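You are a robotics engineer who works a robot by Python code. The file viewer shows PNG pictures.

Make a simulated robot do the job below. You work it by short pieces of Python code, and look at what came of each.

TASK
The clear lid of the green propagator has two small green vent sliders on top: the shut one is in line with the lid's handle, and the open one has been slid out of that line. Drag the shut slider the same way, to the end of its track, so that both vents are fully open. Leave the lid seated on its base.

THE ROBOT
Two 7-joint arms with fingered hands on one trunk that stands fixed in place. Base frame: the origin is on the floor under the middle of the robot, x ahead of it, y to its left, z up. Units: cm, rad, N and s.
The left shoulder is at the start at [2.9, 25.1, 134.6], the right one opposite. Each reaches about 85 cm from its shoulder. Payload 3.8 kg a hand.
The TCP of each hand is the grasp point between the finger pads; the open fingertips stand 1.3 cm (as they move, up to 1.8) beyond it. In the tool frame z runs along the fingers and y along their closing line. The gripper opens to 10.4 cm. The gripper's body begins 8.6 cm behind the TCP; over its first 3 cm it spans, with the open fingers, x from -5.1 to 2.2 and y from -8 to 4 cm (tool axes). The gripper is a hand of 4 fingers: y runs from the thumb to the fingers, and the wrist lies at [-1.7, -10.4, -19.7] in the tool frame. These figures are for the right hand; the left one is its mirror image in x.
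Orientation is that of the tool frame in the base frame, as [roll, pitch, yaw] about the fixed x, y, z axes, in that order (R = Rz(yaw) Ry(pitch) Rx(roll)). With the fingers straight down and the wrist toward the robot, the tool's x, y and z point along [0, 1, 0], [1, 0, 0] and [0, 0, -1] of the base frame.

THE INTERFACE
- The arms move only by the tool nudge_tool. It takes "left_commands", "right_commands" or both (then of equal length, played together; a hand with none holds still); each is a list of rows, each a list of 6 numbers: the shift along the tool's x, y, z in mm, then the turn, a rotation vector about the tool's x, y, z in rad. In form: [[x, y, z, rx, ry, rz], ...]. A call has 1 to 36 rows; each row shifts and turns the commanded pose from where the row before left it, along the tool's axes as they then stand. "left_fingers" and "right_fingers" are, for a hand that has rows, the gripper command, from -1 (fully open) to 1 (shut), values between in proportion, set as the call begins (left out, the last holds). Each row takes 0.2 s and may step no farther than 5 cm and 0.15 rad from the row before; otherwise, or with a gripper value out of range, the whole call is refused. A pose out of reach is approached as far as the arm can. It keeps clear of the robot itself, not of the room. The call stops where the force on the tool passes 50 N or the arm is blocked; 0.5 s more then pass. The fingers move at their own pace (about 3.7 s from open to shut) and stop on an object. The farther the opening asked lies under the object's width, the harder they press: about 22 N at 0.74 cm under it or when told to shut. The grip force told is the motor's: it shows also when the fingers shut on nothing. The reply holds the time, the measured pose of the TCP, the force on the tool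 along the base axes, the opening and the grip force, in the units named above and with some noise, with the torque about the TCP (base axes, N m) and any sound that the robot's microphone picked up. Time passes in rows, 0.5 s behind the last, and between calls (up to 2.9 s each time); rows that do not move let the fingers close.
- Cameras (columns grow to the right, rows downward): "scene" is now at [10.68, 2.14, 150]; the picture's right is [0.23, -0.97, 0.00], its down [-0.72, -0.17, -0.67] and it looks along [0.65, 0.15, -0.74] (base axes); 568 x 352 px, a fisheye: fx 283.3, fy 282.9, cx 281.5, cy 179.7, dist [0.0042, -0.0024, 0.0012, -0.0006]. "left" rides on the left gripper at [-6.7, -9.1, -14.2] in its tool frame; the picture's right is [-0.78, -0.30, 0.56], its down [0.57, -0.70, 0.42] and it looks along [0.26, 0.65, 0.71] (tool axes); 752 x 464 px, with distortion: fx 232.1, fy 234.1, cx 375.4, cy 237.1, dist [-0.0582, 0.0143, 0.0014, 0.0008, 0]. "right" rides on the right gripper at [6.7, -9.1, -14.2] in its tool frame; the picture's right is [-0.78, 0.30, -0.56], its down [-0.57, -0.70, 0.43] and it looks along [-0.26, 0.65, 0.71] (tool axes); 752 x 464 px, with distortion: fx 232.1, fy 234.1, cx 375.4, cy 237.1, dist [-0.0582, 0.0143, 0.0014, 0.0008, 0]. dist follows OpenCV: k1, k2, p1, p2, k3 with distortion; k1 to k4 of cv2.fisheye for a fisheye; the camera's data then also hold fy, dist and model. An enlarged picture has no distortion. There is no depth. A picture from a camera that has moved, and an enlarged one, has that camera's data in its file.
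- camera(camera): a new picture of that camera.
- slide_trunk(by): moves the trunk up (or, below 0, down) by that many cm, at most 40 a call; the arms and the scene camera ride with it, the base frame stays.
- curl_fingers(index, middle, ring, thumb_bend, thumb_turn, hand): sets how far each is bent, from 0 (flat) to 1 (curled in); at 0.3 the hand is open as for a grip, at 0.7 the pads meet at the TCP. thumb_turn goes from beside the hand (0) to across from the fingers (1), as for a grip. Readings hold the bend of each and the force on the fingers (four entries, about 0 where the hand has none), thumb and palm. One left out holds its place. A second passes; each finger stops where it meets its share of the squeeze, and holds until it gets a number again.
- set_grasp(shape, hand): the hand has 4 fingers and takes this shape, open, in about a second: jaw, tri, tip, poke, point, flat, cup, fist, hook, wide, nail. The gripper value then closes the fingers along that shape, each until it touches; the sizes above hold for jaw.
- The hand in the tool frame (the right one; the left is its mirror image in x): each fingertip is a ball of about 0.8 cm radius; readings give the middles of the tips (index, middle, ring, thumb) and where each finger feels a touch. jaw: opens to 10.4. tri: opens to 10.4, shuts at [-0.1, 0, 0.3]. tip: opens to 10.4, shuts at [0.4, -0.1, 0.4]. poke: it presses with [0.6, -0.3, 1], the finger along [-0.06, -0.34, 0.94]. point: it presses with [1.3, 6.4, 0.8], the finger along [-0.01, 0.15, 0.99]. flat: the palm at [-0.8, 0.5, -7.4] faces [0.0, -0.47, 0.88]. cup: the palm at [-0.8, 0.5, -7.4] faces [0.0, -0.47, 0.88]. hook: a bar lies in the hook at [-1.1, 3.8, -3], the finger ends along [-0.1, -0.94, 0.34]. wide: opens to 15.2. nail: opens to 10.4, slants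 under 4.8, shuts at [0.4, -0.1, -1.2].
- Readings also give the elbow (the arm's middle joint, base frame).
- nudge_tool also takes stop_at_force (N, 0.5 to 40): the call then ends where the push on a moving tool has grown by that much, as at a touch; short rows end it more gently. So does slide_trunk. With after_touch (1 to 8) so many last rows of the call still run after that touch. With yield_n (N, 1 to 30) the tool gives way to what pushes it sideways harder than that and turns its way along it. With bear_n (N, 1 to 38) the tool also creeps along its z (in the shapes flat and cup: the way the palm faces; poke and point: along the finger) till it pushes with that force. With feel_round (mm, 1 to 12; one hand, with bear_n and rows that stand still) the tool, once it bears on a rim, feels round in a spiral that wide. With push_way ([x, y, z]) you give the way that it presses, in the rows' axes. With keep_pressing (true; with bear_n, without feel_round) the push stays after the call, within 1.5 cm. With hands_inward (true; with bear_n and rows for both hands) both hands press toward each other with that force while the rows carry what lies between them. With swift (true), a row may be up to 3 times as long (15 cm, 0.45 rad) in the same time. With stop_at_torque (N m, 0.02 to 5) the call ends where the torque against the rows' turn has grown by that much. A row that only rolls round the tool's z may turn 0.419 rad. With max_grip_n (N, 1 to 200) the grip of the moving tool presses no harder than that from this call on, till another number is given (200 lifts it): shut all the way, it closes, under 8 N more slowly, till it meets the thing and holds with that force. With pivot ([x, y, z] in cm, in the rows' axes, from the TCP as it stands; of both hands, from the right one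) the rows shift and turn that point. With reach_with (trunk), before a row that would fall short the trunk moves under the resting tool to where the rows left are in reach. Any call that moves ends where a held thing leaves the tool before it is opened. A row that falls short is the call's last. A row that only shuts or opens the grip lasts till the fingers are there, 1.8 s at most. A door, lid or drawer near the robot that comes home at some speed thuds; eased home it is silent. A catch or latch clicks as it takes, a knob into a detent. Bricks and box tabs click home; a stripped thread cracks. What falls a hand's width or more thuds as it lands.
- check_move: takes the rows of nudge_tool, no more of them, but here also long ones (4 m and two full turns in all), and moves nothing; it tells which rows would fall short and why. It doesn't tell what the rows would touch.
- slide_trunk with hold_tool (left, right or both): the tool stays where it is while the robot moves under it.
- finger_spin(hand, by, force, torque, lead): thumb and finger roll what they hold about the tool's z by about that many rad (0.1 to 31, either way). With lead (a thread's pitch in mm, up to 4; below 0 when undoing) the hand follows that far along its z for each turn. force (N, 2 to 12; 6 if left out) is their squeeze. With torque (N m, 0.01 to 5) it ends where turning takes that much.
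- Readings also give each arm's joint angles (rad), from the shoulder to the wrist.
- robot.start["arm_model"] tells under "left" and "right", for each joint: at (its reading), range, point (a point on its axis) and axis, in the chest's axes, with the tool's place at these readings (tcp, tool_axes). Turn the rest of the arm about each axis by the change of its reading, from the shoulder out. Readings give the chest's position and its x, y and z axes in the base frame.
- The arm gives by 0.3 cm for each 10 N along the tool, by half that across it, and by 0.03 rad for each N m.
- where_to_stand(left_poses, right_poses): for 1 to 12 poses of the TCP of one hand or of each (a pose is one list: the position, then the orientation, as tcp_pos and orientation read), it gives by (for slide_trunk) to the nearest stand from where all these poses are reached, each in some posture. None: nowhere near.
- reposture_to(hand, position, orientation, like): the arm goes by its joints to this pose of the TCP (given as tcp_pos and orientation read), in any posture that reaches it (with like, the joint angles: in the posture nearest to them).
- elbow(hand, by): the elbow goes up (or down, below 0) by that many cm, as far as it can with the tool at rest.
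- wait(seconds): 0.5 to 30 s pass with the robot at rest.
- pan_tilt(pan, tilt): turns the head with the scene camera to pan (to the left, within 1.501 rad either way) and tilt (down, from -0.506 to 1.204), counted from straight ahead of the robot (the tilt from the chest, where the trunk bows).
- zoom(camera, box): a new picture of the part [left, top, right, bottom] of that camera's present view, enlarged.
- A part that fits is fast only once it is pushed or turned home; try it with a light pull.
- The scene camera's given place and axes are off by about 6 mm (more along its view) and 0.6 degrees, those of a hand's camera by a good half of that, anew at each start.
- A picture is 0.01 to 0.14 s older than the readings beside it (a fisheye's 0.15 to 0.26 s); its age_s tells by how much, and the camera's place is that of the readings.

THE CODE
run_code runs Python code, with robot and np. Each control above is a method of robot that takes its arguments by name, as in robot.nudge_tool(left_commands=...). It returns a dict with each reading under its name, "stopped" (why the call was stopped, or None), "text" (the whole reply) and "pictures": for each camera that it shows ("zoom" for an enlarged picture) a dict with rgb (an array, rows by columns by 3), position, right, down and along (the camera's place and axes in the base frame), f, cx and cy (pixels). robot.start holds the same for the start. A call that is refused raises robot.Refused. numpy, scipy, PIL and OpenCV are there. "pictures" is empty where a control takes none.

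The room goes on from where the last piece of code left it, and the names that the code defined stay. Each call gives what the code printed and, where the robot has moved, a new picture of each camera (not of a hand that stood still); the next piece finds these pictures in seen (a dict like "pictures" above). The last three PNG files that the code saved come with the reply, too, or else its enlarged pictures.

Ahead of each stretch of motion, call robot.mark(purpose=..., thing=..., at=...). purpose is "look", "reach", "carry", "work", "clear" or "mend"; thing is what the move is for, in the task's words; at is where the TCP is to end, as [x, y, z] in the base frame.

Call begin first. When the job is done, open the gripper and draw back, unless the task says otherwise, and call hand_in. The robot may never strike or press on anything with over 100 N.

Request:
begin()

```text
The code runs in /workdir/runs/start0.
time: 0.0
left_tcp_pos: [43.13, 44.85, 135.14]
left_orientation: [-3.139, 0.003, 1.573]
left_force: [-0.5, -0.6, 0.1]
left_torque: [0.01, -0.01, 0.0]
left_grip_width: 10.34
left_gripper_force: 0.1
left_shape: jaw
left_bend: [0.3, 0.3, 0.3, 0.3, 0.98]
left_finger forces: [0.1, 0.0, 0.0, 0.0, 0.1, 0.1]
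left_fingertips: [[-1.19, 5.83, 0.24], [1.07, 6.02, 0.37], [3.54, 5.99, 0.01], [0.05, -5.99, 0.05]]
left_joint angles: [1.131, 1.164, -0.223, 1.871, 1.283, -1.92, 0.387]
left_elbow: [16.18, 54.55, 131.18]
right_tcp_pos: [56.32, 0.34, 127.71]
right_orientation: [-3.14, 0.001, 1.571]
right_force: [0.3, 0.3, 0.0]
right_torque: [0.02, 0.0, -0.02]
right_grip_width: 10.37
right_gripper_force: 0.1
right_shape: jaw
right_bend: [0.3, 0.3, 0.3, 0.3, 0.98]
right_finger forces: [0.0, 0.0, 0.0, 0.1, 0.0, 0.0]
right_fingertips: [[1.18, 5.88, 0.31], [-1.1, 6.0, 0.37], [-3.49, 5.94, 0.0], [-0.02, -5.97, 0.08]]
right_joint angles: [1.939, 0.206, -1.637, 1.452, -1.854, 1.412, -1.862]
right_elbow: [33.12, -28.95, 145.28]
trunk travel left (down, up): [-49.7, 25.9]
chest position: [1.31, 0.15, 134.56]
chest axes: [[0.9996, 0.0004, -0.0271], [-0.0004, 1.0, -0.0014], [0.0271, 0.0014, 0.9996]]
head pan, tilt: [0.234, 0.834]
at 0 s; pictures: scene, right, left
```

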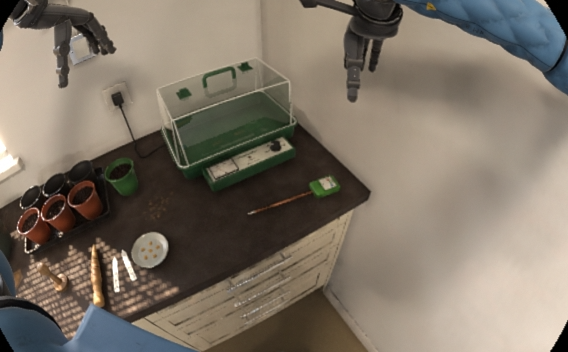

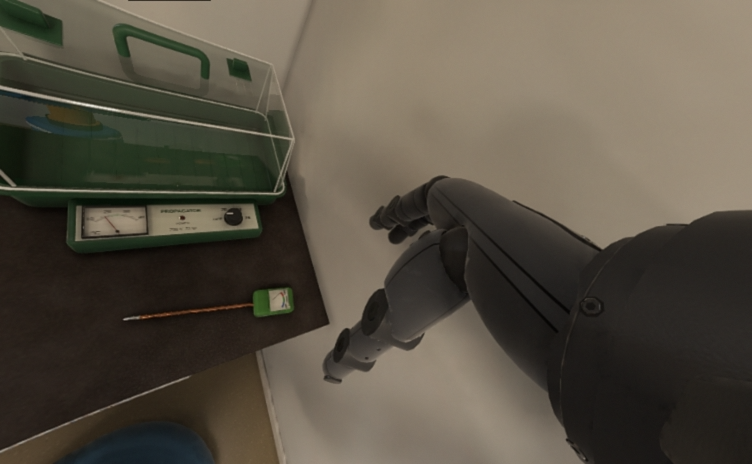

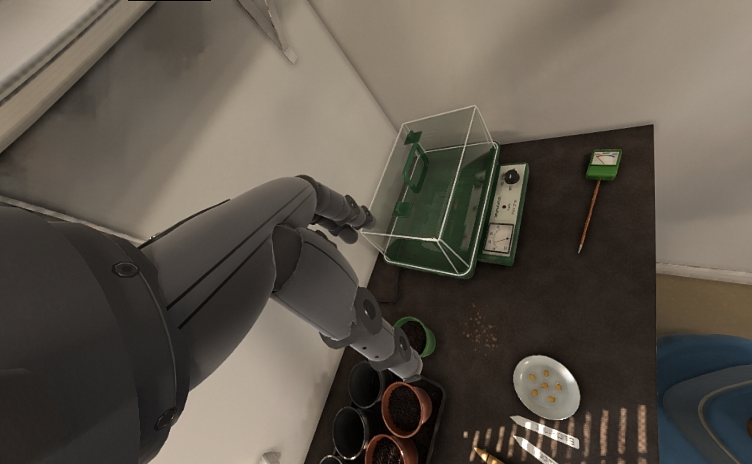

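```python
from PIL import Image
import cv2
print(robot.start.keys())
for k,p in robot.start['pictures'].items():
    print(k,{a:b for a,b in p.items() if a!='rgb'})
zs=robot.zoom(camera='scene',box=[150,45,310,145])['pictures']['zoom']
zr=robot.zoom(camera='right',box=[0,0,300,185])['pictures']['zoom']
zl=robot.zoom(camera='left',box=[340,95,520,260])['pictures']['zoom']
for z in (zs,zr,zl):
    print(z['rgb'].shape,{a:b for a,b in z.items() if a!='rgb'})
```

```text
dict_keys(['stopped', 'text', 'time', 'left_tcp_pos', 'left_orientation', 'left_force', 'left_torque', 'left_grip_width', 'left_gripper_force', 'left_shape', 'left_bend', 'left_finger forces', 'left_fingertips', 'left_joint angles', 'left_elbow', 'right_tcp_pos', 'right_orientation', 'right_force', 'right_torque', 'right_grip_width', 'right_gripper_force', 'right_shape', 'right_bend', 'right_finger forces', 'right_fingertips', 'right_joint angles', 'right_elbow', 'trunk travel left (down, up)', 'chest position', 'chest axes', 'head pan, tilt', 'pictures', 'arm_model'])
scene {'position': array([ 10.68,   2.14, 150.  ]), 'right': array([ 2.323e-01, -9.726e-01,  7.000e-04]), 'down': array([-0.7225, -0.173 , -0.6693]), 'along': array([ 0.6511,  0.155 , -0.743 ]), 'f': 283.3, 'cx': 281.5, 'cy': 179.7, 'fy': 282.9, 'dist': array([ 0.0042, -0.0024,  0.0012, -0.0006]), 'model': 'fisheye', 'age_s': 0.209}
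right {'position': array([ 47.17,   7.1 , 141.9 ]), 'right': array([ 0.2964, -0.7751,  0.558 ]), 'down': array([-0.7008, -0.5735, -0.4244]), 'along': array([ 0.6489, -0.2653, -0.7132]), 'f': 232.1, 'cx': 375.4, 'cy': 237.1, 'fy': 234.1, 'dist': array([-0.0582,  0.0143,  0.0014,  0.0008,  0.    ]), 'model': 'radial', 'age_s': 0.045}
left {'position': array([ 34.08,  38.24, 149.58]), 'right': array([-0.2964, -0.7771, -0.5551]), 'down': array([-0.7019,  0.5714, -0.4253]), 'along': array([ 0.6477,  0.2635, -0.7149]), 'f': 232.1, 'cx': 375.4, 'cy': 237.1, 'fy': 234.1, 'dist': array([-0.0582,  0.0143,  0.0014,  0.0008,  0.    ]), 'model': 'radial', 'age_s': 0.041}
(568, 568, 3) {'position': array([ 10.68,   2.14, 150.  ]), 'right': array([ 2.323e-01, -9.726e-01,  7.000e-04]), 'down': array([-0.7225, -0.173 , -0.6693]), 'along': array([ 0.6511,  0.155 , -0.743 ]), 'f': 866.8, 'cx': 473.3, 'cy': 580.3, 'age_s': 0.209}
(459, 752, 3) {'position': array([ 47.17,   7.1 , 141.9 ]), 'right': array([ 0.2964, -0.7751,  0.558 ]), 'down': array([-0.7008, -0.5735, -0.4244]), 'along': array([ 0.6489, -0.2653, -0.7132]), 'f': 535.0, 'cx': 919.9, 'cy': 579.3, 'age_s': 0.045}
(459, 752, 3) {'position': array([ 34.08,  38.24, 149.58]), 'right': array([-0.2964, -0.7771, -0.5551]), 'down': array([-0.7019,  0.5714, -0.4253]), 'along': array([ 0.6477,  0.2635, -0.7149]), 'f': 626.8, 'cx': 222.0, 'cy': 396.5, 'age_s': 0.041}
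at 0 s; pictures: 002_zoom.png, 003_zoom.png, 004_zoom.png
```

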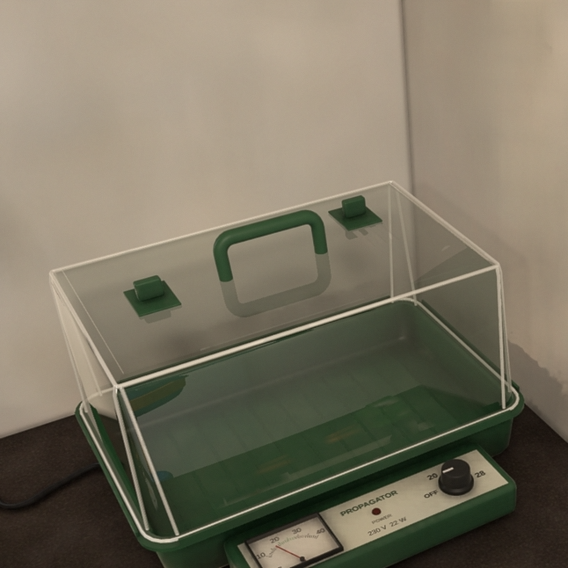

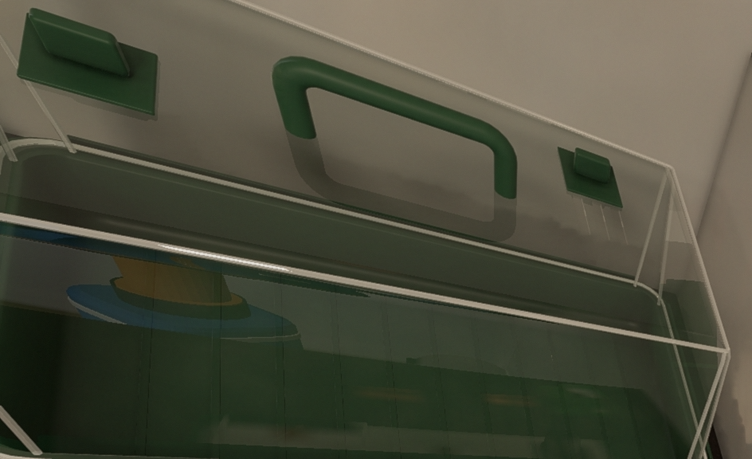

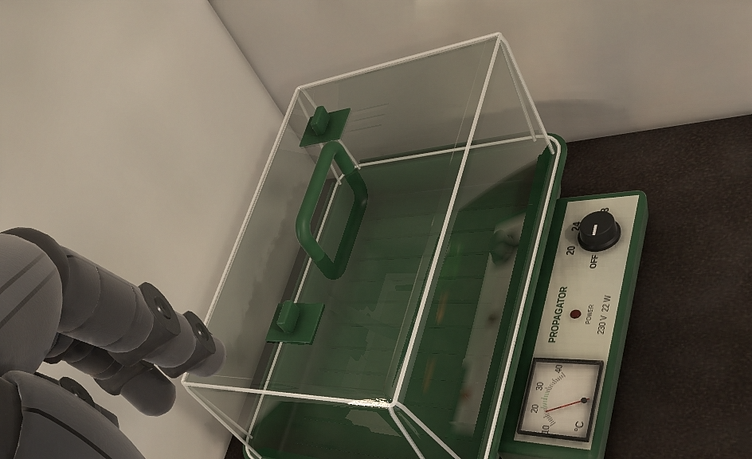

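```python
def ray(p,u,v):
    d=p['right']*(u-p['cx'])/p['f']+p['down']*(v-p['cy'])/p.get('fy',p['f'])+p['along']
    return np.array(p['position']),d/np.linalg.norm(d)
def tri(obs):
    A=np.zeros((3,3));b=np.zeros(3);rs=[ray(*o) for o in obs]
    for o,d in rs:
        M=np.eye(3)-np.outer(d,d);A+=M;b+=M@o
    X=np.linalg.solve(A,b)
    return X,[round(float(np.linalg.norm(np.cross(X-o,d))),2) for o,d in rs]
def onz(p,u,v,z):
    o,d=ray(p,u,v);return o+d*(z-o[2])/d[2]
def proj(p,X):
    d=np.array(X)-p['position'];return np.array([p['cx']+p['f']*(d@p['right'])/(d@p['along']),p['cy']+p.get('fy',p['f'])*(d@p['down'])/(d@p['along'])])
np.set_printoptions(precision=2,suppress=True)
print('BR',tri([(zs,391,182),(zr,670,168),(zl,298,89)]))
print('FR',tri([(zs,498,265),(zr,728,350),(zl,499,35)]))
print('FL',tri([(zs,118,387),(zl,393,404)]))
print('BL',tri([(zs,52,272),(zl,184,383)]))
print('hR',tri([(zs,321,251),(zr,505,196)]))
print('hL',tri([(zs,226,278),(zr,301,133)]))
z1=robot.zoom(camera='scene',box=[160,70,210,120])['pictures']['zoom']
z2=robot.zoom(camera='right',box=[0,0,110,68])['pictures']['zoom']
z3=robot.zoom(camera='left',box=[350,120,470,230])['pictures']['zoom']
```

```text
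BR (array([ 95.04,  31.16, 112.37]), [0.67, 0.43, 0.55])
FR (array([ 81.54,  17.13, 112.12]), [0.63, 0.5, 0.52])
FL (array([ 58.33,  41.01, 111.  ]), [0.45, 0.45])
BL (array([ 72.65,  55.44, 111.01]), [0.39, 0.39])
hR (array([ 78.92,  32.59, 112.59]), [0.38, 0.38])
hL (array([ 72.98,  39.06, 112.4 ]), [0.42, 0.42])
at 0 s; pictures: 005_zoom.png, 006_zoom.png, 007_zoom.png
```

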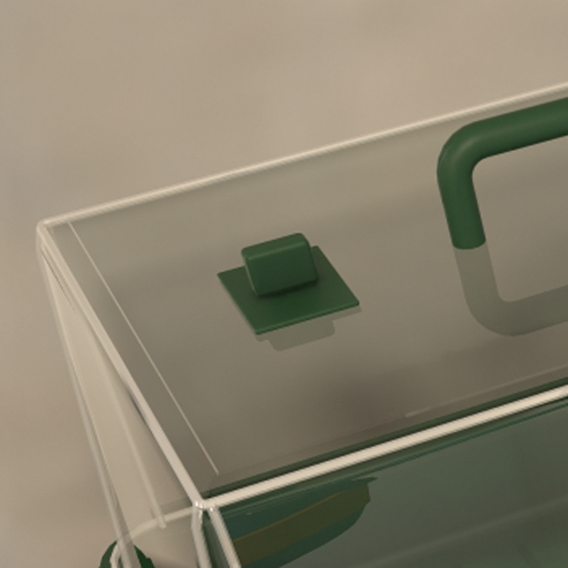

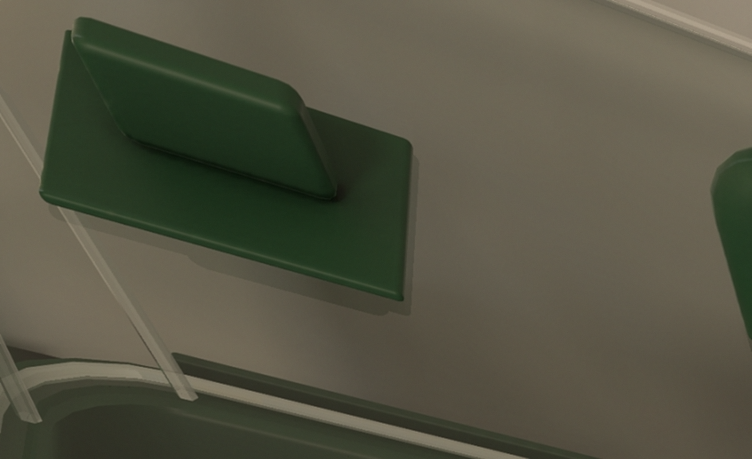

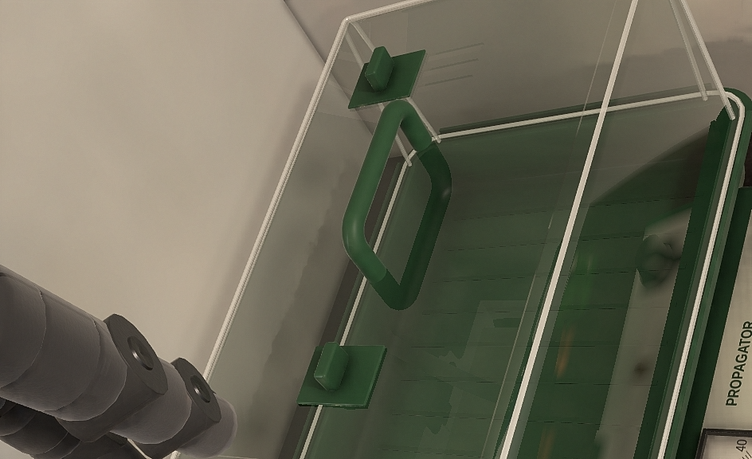

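```python
print('plate FL',tri([(z1,257,333),(z2,40,197),(z3,367,407)]),tri([(z2,40,197),(z3,367,407)]))
print('plate FR',tri([(z1,359,303),(z2,403,297),(z3,386,347)]),tri([(z2,403,297),(z3,386,347)]))
print('plate BL',tri([(z1,218,273),(z2,67,31),(z3,297,403)]),tri([(z2,67,31),(z3,297,403)]))
print('plate BR',tri([(z1,317,246),(z2,412,141),(z3,316,346)]),tri([(z2,412,141),(z3,316,346)]))
z4=robot.zoom(camera='left',box=[375,190,430,226])['pictures']['zoom']
z5=robot.zoom(camera='left',box=[390,118,445,154])['pictures']['zoom']
z6=robot.zoom(camera='right',box=[200,45,285,105])['pictures']['zoom']
```

```text
plate FL (array([ 65.89,  43.31, 112.65]), [0.65, 0.42, 0.43]) (array([ 65.66,  43.16, 113.38]), [0.12, 0.12])
plate FR (array([ 68.43,  40.88, 112.64]), [0.66, 0.4, 0.45]) (array([ 68.17,  40.75, 113.37]), [0.14, 0.14])
plate BL (array([ 68.95,  46.38, 112.73]), [0.65, 0.39, 0.46]) (array([ 68.69,  46.2 , 113.44]), [0.15, 0.15])
plate BR (array([ 71.5 ,  43.96, 112.71]), [0.68, 0.38, 0.51]) (array([ 71.21,  43.8 , 113.44]), [0.18, 0.18])
at 0 s; pictures: 008_zoom.png, 009_zoom.png, 010_zoom.png
```

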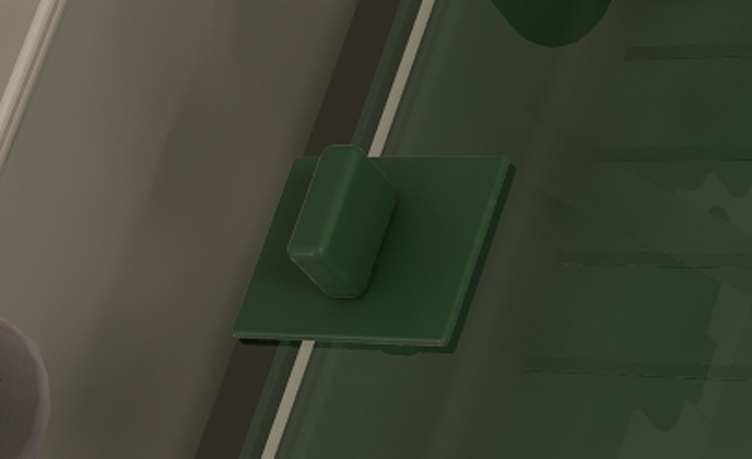

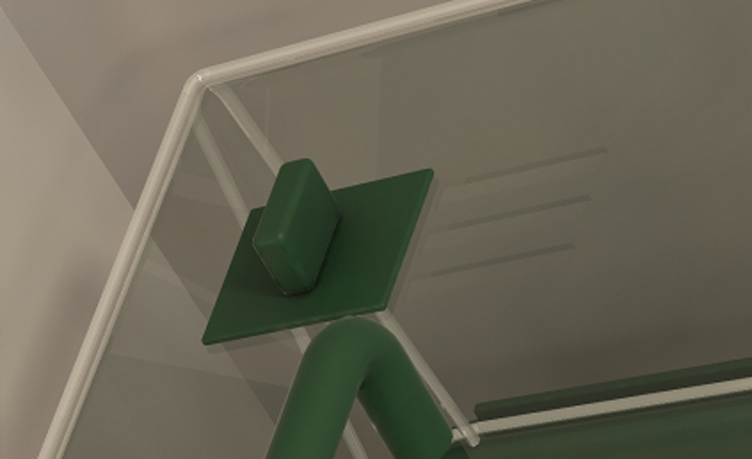

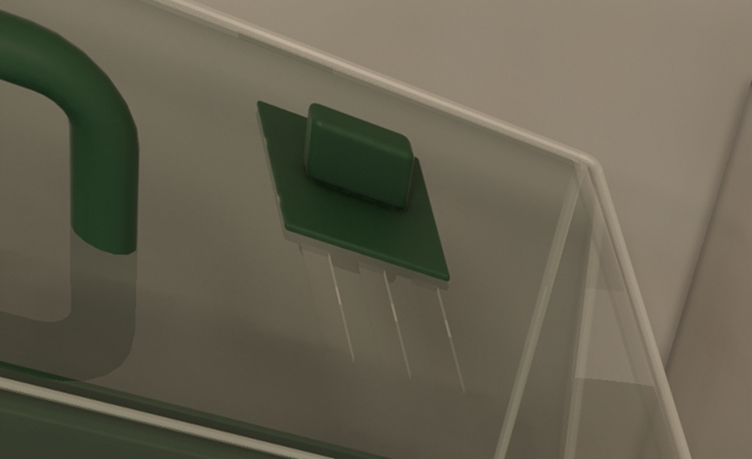

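```python
L=[tri([(z2,41,194),(z4,446,342)]),tri([(z2,402,295),(z4,510,157)]),tri([(z2,411,141),(z4,296,157)]),tri([(z2,67,31),(z4,234,333)])]
Rr=[tri([(z6,285,228),(z5,384,307)]),tri([(z6,449,278),(z5,432,169)]),tri([(z6,418,158),(z5,252,210)]),tri([(z6,258,101),(z5,203,342)])]
for a in L+Rr: print(a)
Lc=np.mean([a[0] for a in L],0);Rc=np.mean([a[0] for a in Rr],0)
print(Lc,Rc)
d=(L[2][0]+L[3][0]-L[0][0]-L[1][0]);print(d/2,np.degrees(np.arctan2(d[1],d[0])))
d=(Rr[2][0]+Rr[3][0]-Rr[0][0]-Rr[1][0]);print(d/2,np.degrees(np.arctan2(d[1],d[0])))
print('tab top L front',tri([(z2,78,36),(z4,322,253)]),'top R front',tri([(z2,292,104),(z4,358,149)]))
print('tab bottom L front',tri([(z2,128,140),(z4,360,297)]),'bottom R front',tri([(z2,335,199),(z4,396,197)]))
cBR=tri([(zr,670,168),(zl,298,89)]);cFR=tri([(zr,728,350),(zl,499,35)]);print(cBR,cFR)
for z in (112.5,113.3):
  print([onz(zl,u,v,z) for u,v in [(298,89),(499,35),(393,404),(184,383)]])
  print([onz(zs,u,v,z) for u,v in [(391,182),(498,265),(118,387),(52,272)]])
  print('handle',onz(zr,505,192,z),onz(zr,301,128,z))
print(robot.start['arm_model'])
```

```text
(array([ 65.73,  43.18, 113.44]), [0.17, 0.17])
(array([ 68.17,  40.73, 113.45]), [0.17, 0.17])
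(array([ 71.17,  43.75, 113.48]), [0.19, 0.19])
(array([ 68.69,  46.18, 113.47]), [0.18, 0.18])
(array([ 83.  ,  31.69, 113.51]), [0.27, 0.27])
(array([ 85.46,  29.27, 113.56]), [0.27, 0.27])
(array([ 88.42,  32.26, 113.61]), [0.24, 0.24])
(array([ 85.99,  34.68, 113.57]), [0.23, 0.23])
[ 68.44  43.46 113.46] [ 85.72  31.97 113.56]
[2.98 3.01 0.03] 45.293552267371886
[2.98 2.99 0.05] 45.128193499935875
tab top L front (array([ 67.54,  43.96, 114.99]), [0.13, 0.13]) top R front (array([ 68.97,  42.59, 114.98]), [0.13, 0.13])
tab bottom L front (array([ 67.54,  44.  , 113.53]), [0.19, 0.19]) bottom R front (array([ 69.01,  42.65, 113.47]), [0.14, 0.14])
(array([ 94.36,  31.22, 113.1 ]), [0.28, 0.28]) (array([ 80.8 ,  17.39, 113.03]), [0.24, 0.24])
[array([ 95.89,  31.06, 112.5 ]), array([ 81.88,  17.  , 112.5 ]), array([ 57.84,  40.72, 112.5 ]), array([ 71.64,  54.7 , 112.5 ])]
[array([ 93.43,  30.28, 112.5 ]), array([ 79.79,  16.42, 112.5 ]), array([ 55.94,  39.53, 112.5 ]), array([ 69.69,  53.29, 112.5 ])]
handle [ 79.64  33.42 112.5 ] [ 73.53  39.86 112.5 ]
[array([ 94.56,  31.22, 113.3 ]), array([ 80.84,  17.46, 113.3 ]), array([ 57.33,  40.67, 113.3 ]), array([ 70.83,  54.34, 113.3 ])]
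[array([ 91.66,  29.68, 113.3 ]), array([ 78.31,  16.12, 113.3 ]), array([ 54.98,  38.73, 113.3 ]), array([ 68.43,  52.2 , 113.3 ])]
handle [ 78.76  32.71 113.3 ] [ 72.81  38.97 113.3 ]
{'left': {'at': [1.13028, 1.16326, -0.2241, 1.87012, 1.28317, -1.92073, 0.38746], 'range': [[-1.15192, 2.96706], [-0.40143, 2.56563], [-2.56563, 2.56563], [0.03491, 2.51327], [-2.86234, 2.86234], [-2.00713, 2.00713], [-3.00197, 3.00197]], 'point': [[1.6, 17.97, 0.1], [1.6, 24.88, 0.11], [5.07, 33.76, -1.5], [14.94, 54.22, -2.9], [20.91, 53.35, 5.04], [30.33, 46.14, 21.44], [33.76, 46.15, 17.14]], 'axis': [[0.0, -1.0, -0.0014], [0.4237, -0.0013, 0.9058], [-0.3589, -0.9184, 0.1666], [0.7167, -0.3855, -0.5811], [-0.4654, 0.3561, -0.8103], [-0.2946, -0.9256, -0.2375], [-0.6245, -0.0017, 0.781]], 'slides': [False, False, False, False, False, False, False], 'tcp': [41.33, 44.5, 2.09], 'tool_axes': [[-0.0006, 1.0, 0.0016], [0.9996, 0.0006, 0.0287], [0.0287, 0.0017, -0.9996]]}, 'right': {'at': [1.93924, 0.20682, -1.6366, 1.45299, -1.85389, 1.41232, -1.86296], 'range': [[-1.15192, 2.96706], [-0.40143, 2.56563], [-2.56563, 2.56563], [0.03491, 2.51327], [-2.86234, 2.86234], [-2.00713, 2.00713], [-3.00197, 3.00197]], 'point': [[1.6, -18.35, 0.05], [1.6, -25.25, 0.04], [10.42, -27.24, 3.48], [31.64, -29.0, 11.53], [37.29, -20.94, 13.1], [43.78, -1.8, 14.23], [47.22, -1.79, 9.94]], 'axis': [[0.0, -1.0, -0.0014], [0.3629, 0.0013, -0.9318], [0.912, -0.2058, 0.3549], [-0.3495, 0.063, 0.9348], [0.3205, 0.9456, 0.0561], [-0.7478, 0.2889, -0.5978], [0.6248, 0.0015, -0.7808]], 'slides': [False, False, False, False, False, False, False], 'tcp': [54.79, -0.09, -5.11], 'tool_axes': [[-0.0002, 1.0, 0.0017], [0.9996, 0.0001, 0.0291], [0.0291, 0.0017, -0.9996]]}}
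at 0 s; pictures: none, as the robot has not moved
```

```python
from scipy.spatial.transform import Rotation as Rot
ang=np.radians(45.2);U=np.array([np.cos(ang),np.sin(ang),0]);V=np.array([np.sin(ang),-np.cos(ang),0]);Z=np.array([0,0,1.])
def und(p,u,v):
    K=np.array([[p['f'],0,p['cx']],[0,p.get('fy',p['f']),p['cy']],[0,0,1]])
    if 'dist' not in p: return (p,u,v)
    pt=np.array([[[u,v]]],float)
    q=cv2.fisheye.undistortPoints(pt,K,p['dist'],P=K) if p['model']=='fisheye' else cv2.undistortPoints(pt,K,p['dist'],P=K)
    return (p,*q.ravel())
P=robot.start['pictures']
c,e=tri([und(P['right'],329,323),und(P['left'],653,125)]);print('counter corner',c,e,c@U,c@V)
b=onz(*und(P['left'],320,415),c[2]);print('back edge',b,b@U)
for uv in [(293,60),(245,3),(270,3)]:
    o,d=ray(*und(P['left'],*uv));X=o+d*((b-o)@U)/(d@U);print(uv,X,X@V)
print('slider uv',Lc@U,Lc@V)
za=robot.zoom(camera='left',box=[0,0,380,235])['pictures']['zoom']
zb=robot.zoom(camera='scene',box=[20,0,280,160])['pictures']['zoom']
```

```text
counter corner [63.14 -8.47 94.24] [0.02, 0.02] 38.479411641228246 50.76999505774854
back edge [44.48 93.09 94.24] 97.38973259805393
(293, 60) [ 94.99  42.92 141.47] 37.16157581270516
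(245, 3) [ 95.02  42.89 152.3 ] 37.20404287072584
(270, 3) [ 98.37  39.57 149.77] 41.92198603136255
slider uv 79.0629301822087 17.938739159175388
at 0 s; pictures: 011_zoom.png, 012_zoom.png
```

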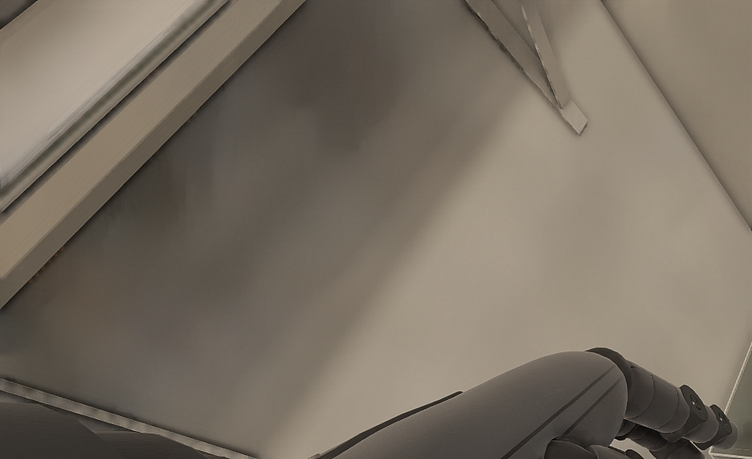

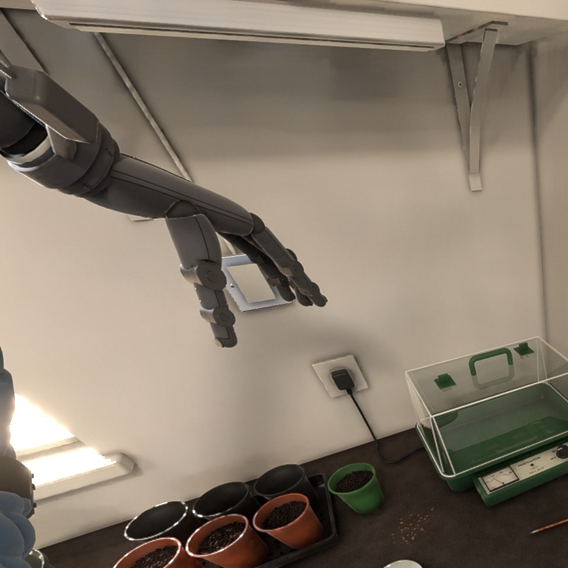

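```python
X,e=tri([(za,582,130),(zb,476,190)]);print('bracket bottom',X,e,X@U,X@V)
for uv in [(452,45),(503,22),(442,45)]:
    o,d=ray(zb,*uv);Y=o+d*((X-o)@V)/(d@V);print(uv,Y,Y@U)
# lamp's lower back edge: line along V seen in both
def uz(p,u,v):
    o,d=ray(p,u,v);return np.array([o@U,o[2]]),np.array([d@U,d[2]])
o1,d1=uz(za,150,152);o2,d2=uz(zb,250,41)
t=np.linalg.solve(np.c_[d1,-d2],o2-o1);print('lamp edge u,z',o1+t[0]*d1, o1,d1/d1[0],o2,d2/d2[0])
def pose(r,h='left'):
    return np.array(r[h+'_tcp_pos'],float),Rot.from_euler('xyz',r[h+'_orientation'])
def rows_from(poses):
    out=[]
    for (p0,R0),(p1,R1) in zip(poses[:-1],poses[1:]):
        out.append([*map(float,R0.inv().apply(p1-p0)*10),*map(float,(R0.inv()*R1).as_rotvec())])
    return out
def path(p0,R0,p1,R1,n,ctrl=None):
    rv=(R0.inv()*R1).as_rotvec();ps=[]
    for i in range(n+1):
        t=i/n;s=3*t*t-2*t**3
        p=p0+(p1-p0)*s if ctrl is None else (1-s)**2*p0+2*s*(1-s)*ctrl+s*s*p1
        ps.append((p,R0*Rot.from_rotvec(rv*s)))
    return ps
def toolR(yawdeg,tiltdeg):
    a=np.radians(yawdeg);t=np.radians(tiltdeg);f=np.array([np.cos(a),np.sin(a),0])
    z=-Z*np.cos(t)+f*np.sin(t);y=f*np.cos(t)+Z*np.sin(t)
    return Rot.from_matrix(np.c_[np.cross(y,z),y,z])
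p0,R0=pose(robot.start)
for yaw,tilt in [(45,20),(45,30),(30,20),(20,20),(45,0)]:
    Rg=toolR(yaw,tilt);pg=Lc-3.5*U+4*Z
    ps=path(p0,R0,pg,Rg,16)+[(Lc-2*U+1*Z,Rg),(Lc+1*U+1*Z,Rg),(Lc+4*U+1*Z,Rg)]
    print(yaw,tilt,robot.check_move(left_commands=rows_from(ps))['text'])
Rg=toolR(45,20)
for p,R in path(p0,R0,pg,Rg,8):
    w=p+R.apply([1.7,-10.4,-19.7]);print(p,'wrist u,z',round(w@U,1),round(w[2],1))
```

```text
bracket bottom [ 97.91  43.15 140.21] [0.37, 0.37] 99.61078777806127 39.07149922522707
(452, 45) [ 98.56  43.8  158.31] 100.52524470861408
(503, 22) [ 83.65  28.79 158.61] 79.37075264608441
(442, 45) [102.19  47.45 158.69] 105.67580211542803
lamp edge u,z [ 81.54 155.76] [ 51.15 149.58] [1.  0.2] [  9.04 150.  ] [1.   0.08]
45 20 every row is in reach
left fingertips at the last pose, as now bent (base frame): [[76.0, 49.3, 116.6], [74.4, 51.1, 116.5], [72.6, 52.7, 116.9], [67.1, 42.3, 112.6]]
45 30 every row is in reach
left fingertips at the last pose, as now bent (base frame): [[75.7, 49.1, 117.5], [74.1, 50.8, 117.4], [72.3, 52.4, 117.8], [67.5, 42.6, 111.7]]
30 20 every row is in reach
left fingertips at the last pose, as now bent (base frame): [[76.6, 48.0, 116.5], [75.5, 50.0, 116.5], [74.2, 52.0, 116.8], [66.2, 43.4, 112.6]]
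20 20 every row is in reach
left fingertips at the last pose, as now bent (base frame): [[76.8, 47.0, 116.5], [76.2, 49.2, 116.5], [75.2, 51.4, 116.9], [65.8, 44.3, 112.6]]
45 0 every row is in reach
left fingertips at the last pose, as now bent (base frame): [[76.1, 49.5, 114.5], [74.6, 51.2, 114.4], [72.9, 52.9, 114.8], [66.9, 42.0, 114.6]]
[ 43.13  44.85 135.14] wrist u,z 56.2 154.9
[ 44.11  44.68 134.38] wrist u,z 56.2 154.0
[ 46.7   44.24 132.38] wrist u,z 56.2 151.6
[ 50.36  43.62 129.55] wrist u,z 56.4 148.1
[ 54.55  42.91 126.3 ] wrist u,z 56.7 144.0
[ 58.75  42.2  123.06] wrist u,z 57.3 139.8
[ 62.4   41.58 120.22] wrist u,z 58.1 136.1
[ 64.99  41.14 118.22] wrist u,z 58.8 133.4
[ 65.97  40.98 117.46] wrist u,z 59.1 132.4
at 0 s; pictures: scene
```

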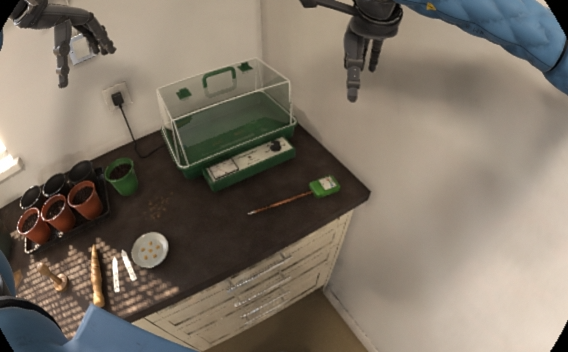

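```python
robot.mark(purpose='reach',thing='shut vent slider',at=[float(x) for x in Lc-3*U+4*Z])
r=robot.set_grasp(shape='poke',hand='left');print(r['text'])
```

```text
time: 1.6
left_tcp_pos: [43.1, 44.83, 135.13]
left_orientation: [-3.139, 0.003, 1.573]
left_force: [0.1, 1.4, -0.2]
left_torque: [0.01, -0.01, -0.02]
left_grip_width: 0.01
left_gripper_force: 0.1
left_shape: poke
left_bend: [0.71, 0.89, 0.91, 1.0, 0.84]
left_finger forces: [0.0, 0.1, 0.0, 0.0, 0.0, 0.0]
left_fingertips: [[-0.76, -0.14, 0.33], [1.11, -0.34, -3.99], [2.98, -0.74, -4.81], [-1.82, 0.19, -3.35]]
left_joint angles: [1.129, 1.164, -0.223, 1.871, 1.285, -1.922, 0.389]
left_elbow: [16.18, 54.55, 131.18]
right_tcp_pos: [56.28, 0.35, 127.69]
right_orientation: [-3.14, 0.001, 1.571]
right_force: [-0.2, 0.3, -0.9]
right_torque: [-0.01, -0.01, -0.02]
right_grip_width: 10.37
right_gripper_force: 0.0
right_shape: jaw
right_bend: [0.3, 0.3, 0.3, 0.3, 0.98]
right_finger forces: [0.0, 0.0, 0.1, 0.0, 0.0, 0.0]
right_fingertips: [[1.18, 5.88, 0.31], [-1.1, 6.0, 0.37], [-3.49, 5.94, 0.0], [-0.02, -5.97, 0.08]]
right_joint angles: [1.939, 0.206, -1.637, 1.452, -1.854, 1.414, -1.864]
right_elbow: [33.12, -28.95, 145.28]
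trunk travel left (down, up): [-49.7, 25.9]
chest position: [1.3, 0.15, 134.56]
chest axes: [[0.9996, 0.0, -0.027], [0.0, 1.0, -0.0014], [0.027, 0.0014, 0.9996]]
head pan, tilt: [0.234, 0.834]
at 2 s; pictures: scene, left
```

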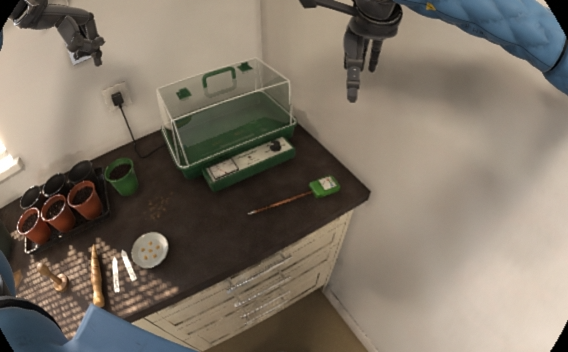

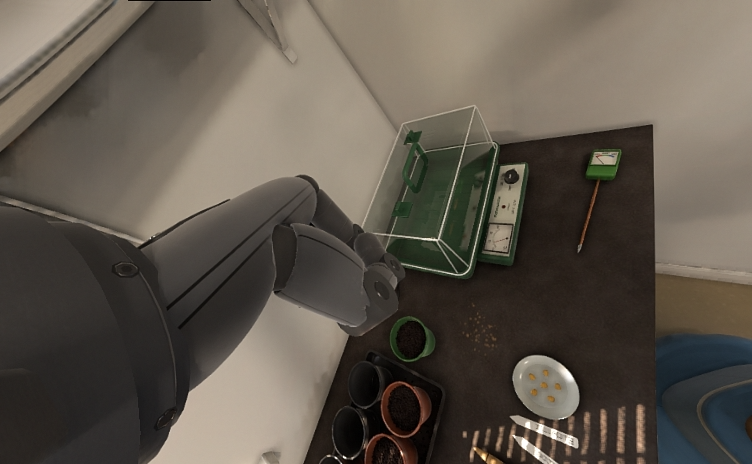

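```python
tipo=np.array(r['left_fingertips'][0])
Rg=toolR(45.2,18)
p0,R0=pose(r)
tipg=Lc-3.0*U+3.2*Z
pg=tipg-Rg.apply(tipo)
ps=path(p0,R0,pg,Rg,16,ctrl=(p0+pg)/2+np.array([3,0,1.5]))
rows=rows_from(ps);print(np.abs(np.array(rows)).max(0))
print(robot.check_move(left_commands=rows)['text'])
robot.mark(purpose='reach',thing='shut vent slider',at=[float(x) for x in pg])
r=robot.nudge_tool(left_commands=rows)
cmd=(pg.copy(),Rg)
def show(r):
    p,R=pose(r);t=p+R.apply(r['left_fingertips'][0])
    print('stopped',r['stopped'],'tip',t,'rel uvz',np.array([(t-Lc)@U,(t-Lc)@V,(t-Lc)[2]]))
    F=np.array(r['left_force']);print('F uvz',np.array([F@U,F@V,F[2]]))
    print('\n'.join(l for l in r['text'].split('\n') if not l.startswith('right')))
show(r)
zc=robot.zoom(camera='left',box=[330,190,510,330])['pictures']['zoom']
zd=robot.zoom(camera='right',box=[0,0,110,68])['pictures']['zoom']
ze=robot.zoom(camera='scene',box=[150,55,220,125])['pictures']['zoom']
```

```text
[11.46 19.64 19.41  0.03  0.01  0.07]
every row is in reach
left fingertips at the last pose, as now bent (base frame): [[66.2, 41.3, 117.0], [63.8, 41.5, 121.0], [62.0, 42.4, 121.7], [66.3, 39.9, 120.6]]
stopped None tip [ 66.1   41.29 117.05] rel uvz [-3.19 -0.13  3.59]
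F uvz [ 0.49  1.35 -0.5 ]
time: 5.9
left_tcp_pos: [65.58, 41.66, 117.37]
left_orientation: [2.827, 0.004, 2.356]
left_force: [1.3, -0.6, -0.5]
left_torque: [0.04, -0.02, -0.04]
left_grip_width: 0.01
left_gripper_force: 0.1
left_shape: poke
left_bend: [0.71, 0.93, 0.95, 1.0, 1.0]
left_finger forces: [0.0, 0.0, 0.0, 0.0, 0.0, 0.0]
left_fingertips: [[-0.63, 0.0, 0.34], [1.04, -0.42, -4.58], [3.01, -0.75, -5.5], [-0.77, -0.43, -4.05]]
left_joint angles: [1.086, 0.677, -0.784, 1.457, 0.182, -1.583, 1.134]
left_elbow: [27.03, 43.51, 123.41]
left joints allow a turn about the tool's z of: [2.094, -1.222]
trunk travel left (down, up): [-49.7, 25.9]
chest position: [1.37, 0.16, 134.75]
chest axes: [[0.9996, 0.0, -0.0274], [0.0, 1.0, -0.0009], [0.0274, 0.0009, 0.9996]]
head pan, tilt: [0.234, 0.834]
at 6 s; pictures: scene, left, 023_zoom.png, 024_zoom.png, 025_zoom.png
```

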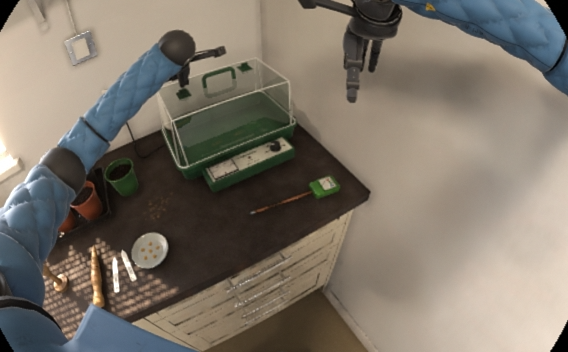

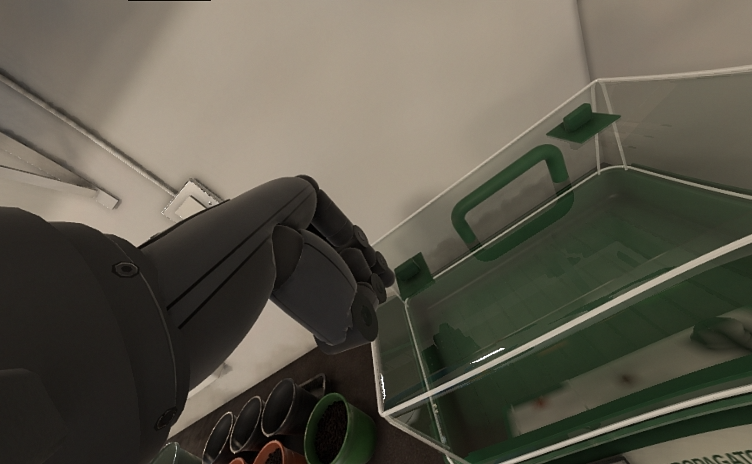

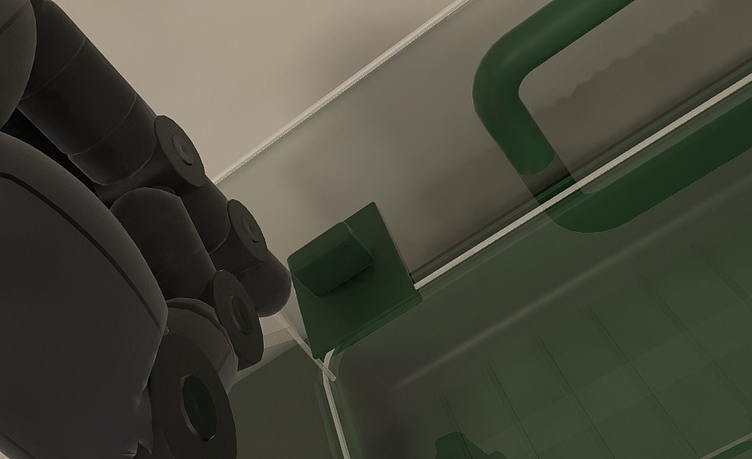

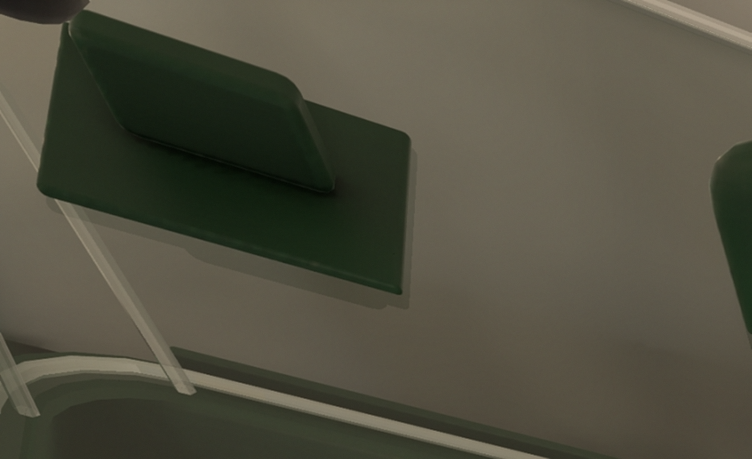

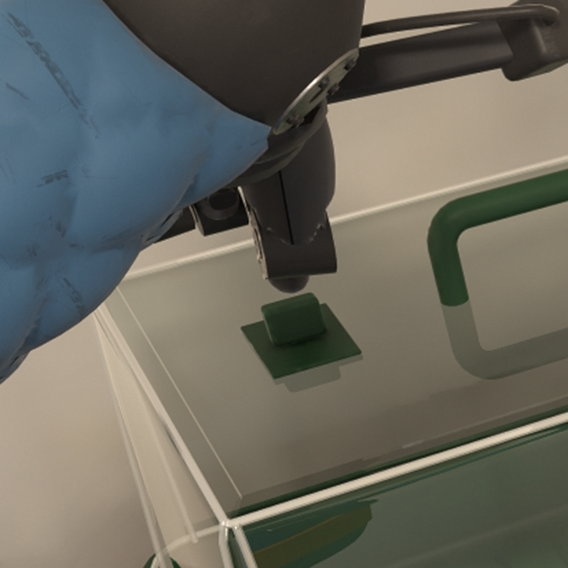

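```python
p,R=pose(r);tip=p+R.apply(r['left_fingertips'][0])
zf=robot.zoom(camera='left',box=[365,240,455,305])['pictures']['zoom']
def overlay(z,name,pts,tip):
    im=z['rgb'].copy();im=np.clip(255*(im/255.)**0.7,0,255).astype(np.uint8)
    for X in pts:
        cv2.circle(im,tuple(int(round(a)) for a in proj(z,X)),2,(255,0,0),-1)
    d=tip-z['position'];d/=np.linalg.norm(d);a=np.cross(d,Z);a/=np.linalg.norm(a);b=np.cross(d,a)
    for t in np.linspace(0,6.28,40):
        cv2.circle(im,tuple(int(round(q)) for q in proj(z,tip+0.8*(a*np.cos(t)+b*np.sin(t)))),1,(255,255,0),-1)
    Image.fromarray(im).save(name)
pts=[a[0] for a in L]
overlay(zf,'o1.png',pts,tip);overlay(zd,'o2.png',pts,tip);overlay(ze,'o3.png',pts,tip)
```

```text
at 6 s; pictures: o1.png, o2.png, o3.png
```

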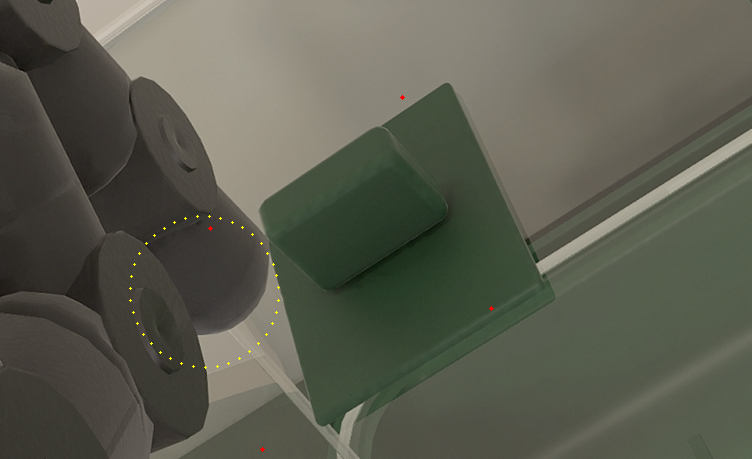

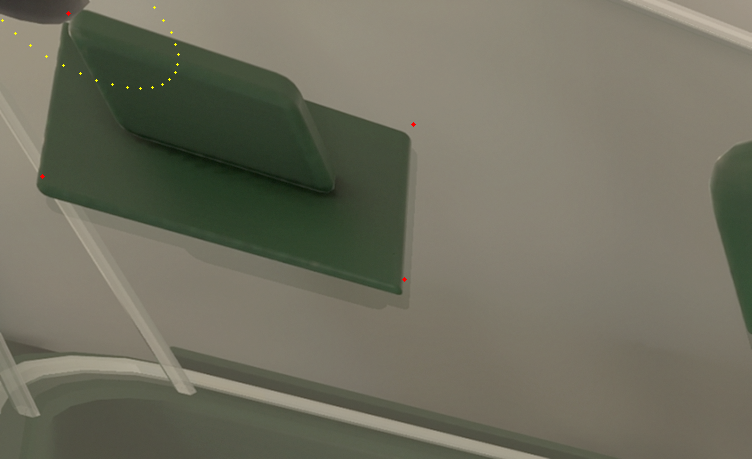

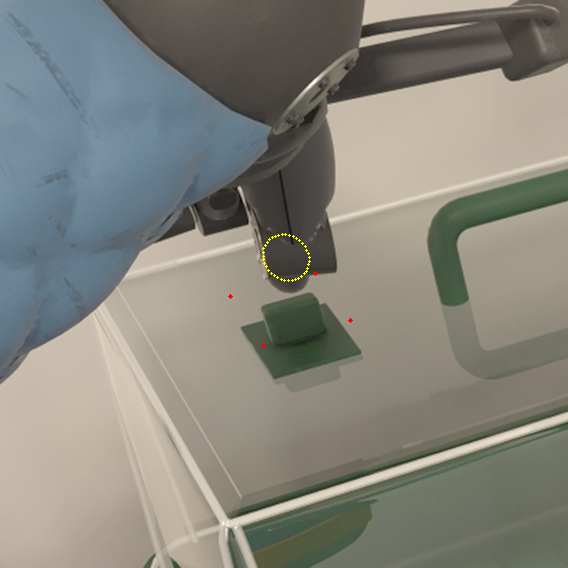

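```python
zg=robot.zoom(camera='left',box=[535,70,645,150])['pictures']['zoom']
zh=robot.zoom(camera='left',box=[345,380,435,440])['pictures']['zoom']
zi=robot.zoom(camera='scene',box=[225,45,295,100])['pictures']['zoom']
```

```text
at 6 s; pictures: 028_zoom.png, 029_zoom.png, 030_zoom.png
```

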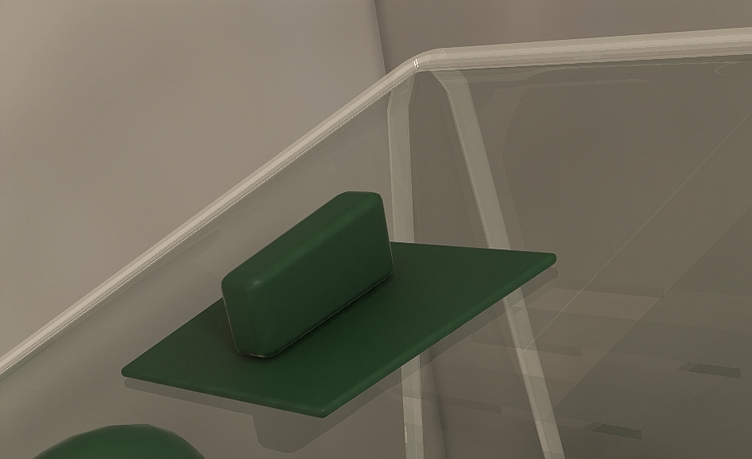

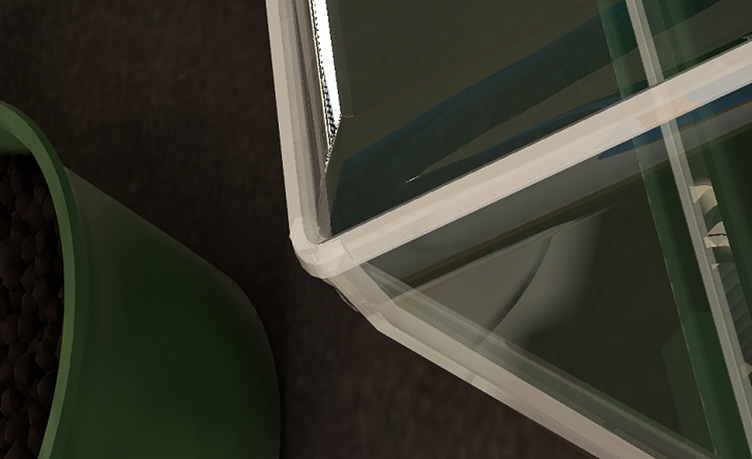

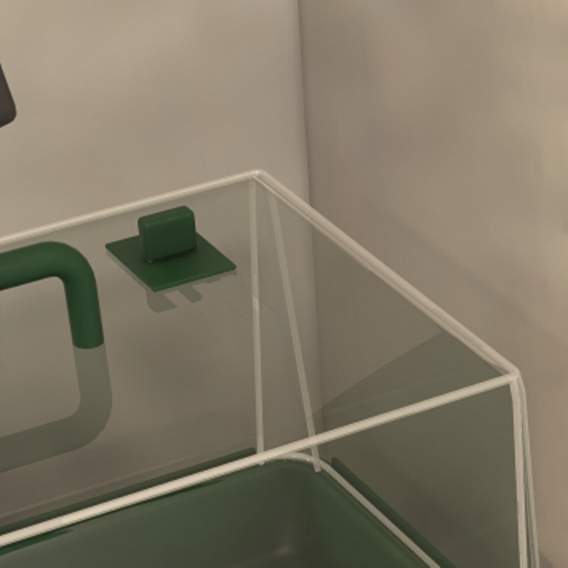

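```python
from scipy.optimize import least_squares
def corr(z,e):
    M=np.c_[z['right'],z['down'],z['along']]
    M2=M@Rot.from_rotvec(e[3:]).as_matrix()
    q=dict(z);q['position']=z['position']+M@e[:3];q['right'],q['down'],q['along']=M2.T;return q
obs={
'L0':[('r',z2,41,194),('l',z4,446,342),('s',z1,257,332),('l',zf,319,420),('r',zd,38,188),('s',ze,274,378)],
'L1':[('r',z2,402,295),('l',z4,510,157),('s',z1,359,302),('l',zf,540,277),('r',zd,401,289),('s',ze,361,352)],
'L2':[('r',z2,411,141),('l',z4,296,157),('s',z1,317,246),('l',zf,449,82),('r',zd,409,134),('s',ze,326,304)],
'L3':[('r',z2,67,31),('l',z4,234,333),('s',z1,218,273),('s',ze,241,327)],
'R0':[('r',z6,285,228),('l',z5,384,307),('l',zg,324,411),('s',zi,156,290)],
'R1':[('r',z6,449,278),('l',z5,432,169),('l',zg,556,255),('s',zi,236,267)],
'R3':[('r',z6,258,101),('l',z5,203,342),('l',zg,121,371),('s',zi,106,245)],
'BR':[('r',z6,591,162),('l',z5,198,78),('l',zg,422,60),('s',zi,258,174)],
'FR':[('r',zr,728,350),('l',zl,499,35),('s',zi,517,376)],
'FL':[('l',zl,393,404),('l',zh,312,265),('s',z1,203,508),('s',ze,228,527)],
}
sil=[('l',zf,270,255),('l',zf,205,334),('l',zf,252,312),('s',ze,289,293),('s',ze,271,283),('s',ze,307,283),('r',zd,52,23),('r',zd,89,0)]
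names=list(obs);ci={'l':0,'r':1,'s':2}
X0=np.array([tri([o[1:] for o in obs[n]])[0] for n in names])
def res(x):
    E=x[:18].reshape(3,6);X=x[18:].reshape(-1,3);out=[]
    for k,(sp,sa) in enumerate([(.3,.005),(.3,.005),(.6,.009)]):
        out+=list(E[k,:3]/sp)+list(E[k,3:]/sa)
    for n,Xn in zip(names,X):
        for c,z,u,v in obs[n]:
            o,d=ray(corr(z,E[ci[c]]),u,v);out+=list(np.cross(Xn-o,d)/(0.03+0.001*np.linalg.norm(Xn-o)))
    for c,z,u,v in sil:
        o,d=ray(corr(z,E[ci[c]]),u,v);out.append((np.linalg.norm(np.cross(tip-o,d))-0.78)/0.07)
    zz=X[:7,2];out+=list((zz-zz.mean())/0.03)
    return np.array(out)
s=least_squares(res,np.r_[np.zeros(18),X0.ravel()])
E=s.x[:18].reshape(3,6);XX=s.x[18:].reshape(-1,3)
print(s.cost,E[:,:3],np.degrees(E[:,3:]))
sd=np.sqrt(np.diag(np.linalg.inv(s.jac.T@s.jac)))[18:].reshape(-1,3)
for n,a,b in zip(names,XX,sd):print(n,a,b)
Lc2=XX[:4].mean(0);Rc2=(XX[5]+XX[6])/2
print(Lc2,Rc2,(Lc2-Lc)@U,(Lc2-Lc)@V,'travel',(Rc2-Lc2)@U)
d=XX[7]-XX[8];print(np.degrees(np.arctan2(d[1],d[0])));d=XX[9]-XX[8];print(np.degrees(np.arctan2(d[1],d[0]))-90)
print(s.fun[-15:-7])
print('tab top',tri([(corr(z2,E[1]),292,104),(corr(z4,E[0]),358,149),(corr(zf,E[0]),390,148)]))
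print('tip rel',(tip-Lc2)@U,(tip-Lc2)@V,(tip-Lc2)[2])
```

```text
7.403709337915213 [[ 0.    0.23  0.09]
 [ 0.27  0.2   0.31]
 [-0.08 -0.61  0.29]] [[-0.34  0.19  0.11]
 [-0.21  0.3  -0.05]
 [-0.09 -0.11  0.15]]
L0 [ 66.39  43.52 112.15] [0.08 0.1  0.09]
L1 [ 68.93  41.05 112.16] [0.08 0.1  0.09]
L2 [ 71.97  44.12 112.16] [0.09 0.11 0.09]
L3 [ 69.47  46.63 112.16] [0.11 0.11 0.09]
R0 [ 84.21  31.71 112.16] [0.16 0.12 0.09]
R1 [ 86.75  29.24 112.16] [0.18 0.13 0.09]
R3 [ 87.3   34.81 112.16] [0.17 0.13 0.09]
BR [ 95.91  31.17 111.73] [0.32 0.15 0.18]
FR [ 81.95  17.02 111.65] [0.27 0.13 0.2 ]
FL [ 57.77  40.93 111.58] [0.08 0.08 0.1 ]
[ 69.19  43.83 112.16] [ 87.03  32.03 112.16] 0.7914088401769029 0.2733749015319482 travel 4.192837991856492
45.39798399618863
45.31693881228745
[-0.2  -0.17 -0.05  0.38 -0.31  0.2  -0.26  0.01]
tab top (array([ 69.73,  42.93, 113.72]), [0.05, 0.06, 0.01])
tip rel -3.9808318405942225 -0.4018547225690979 4.891724826730254
at 6 s; pictures: none, as the robot has not moved
```

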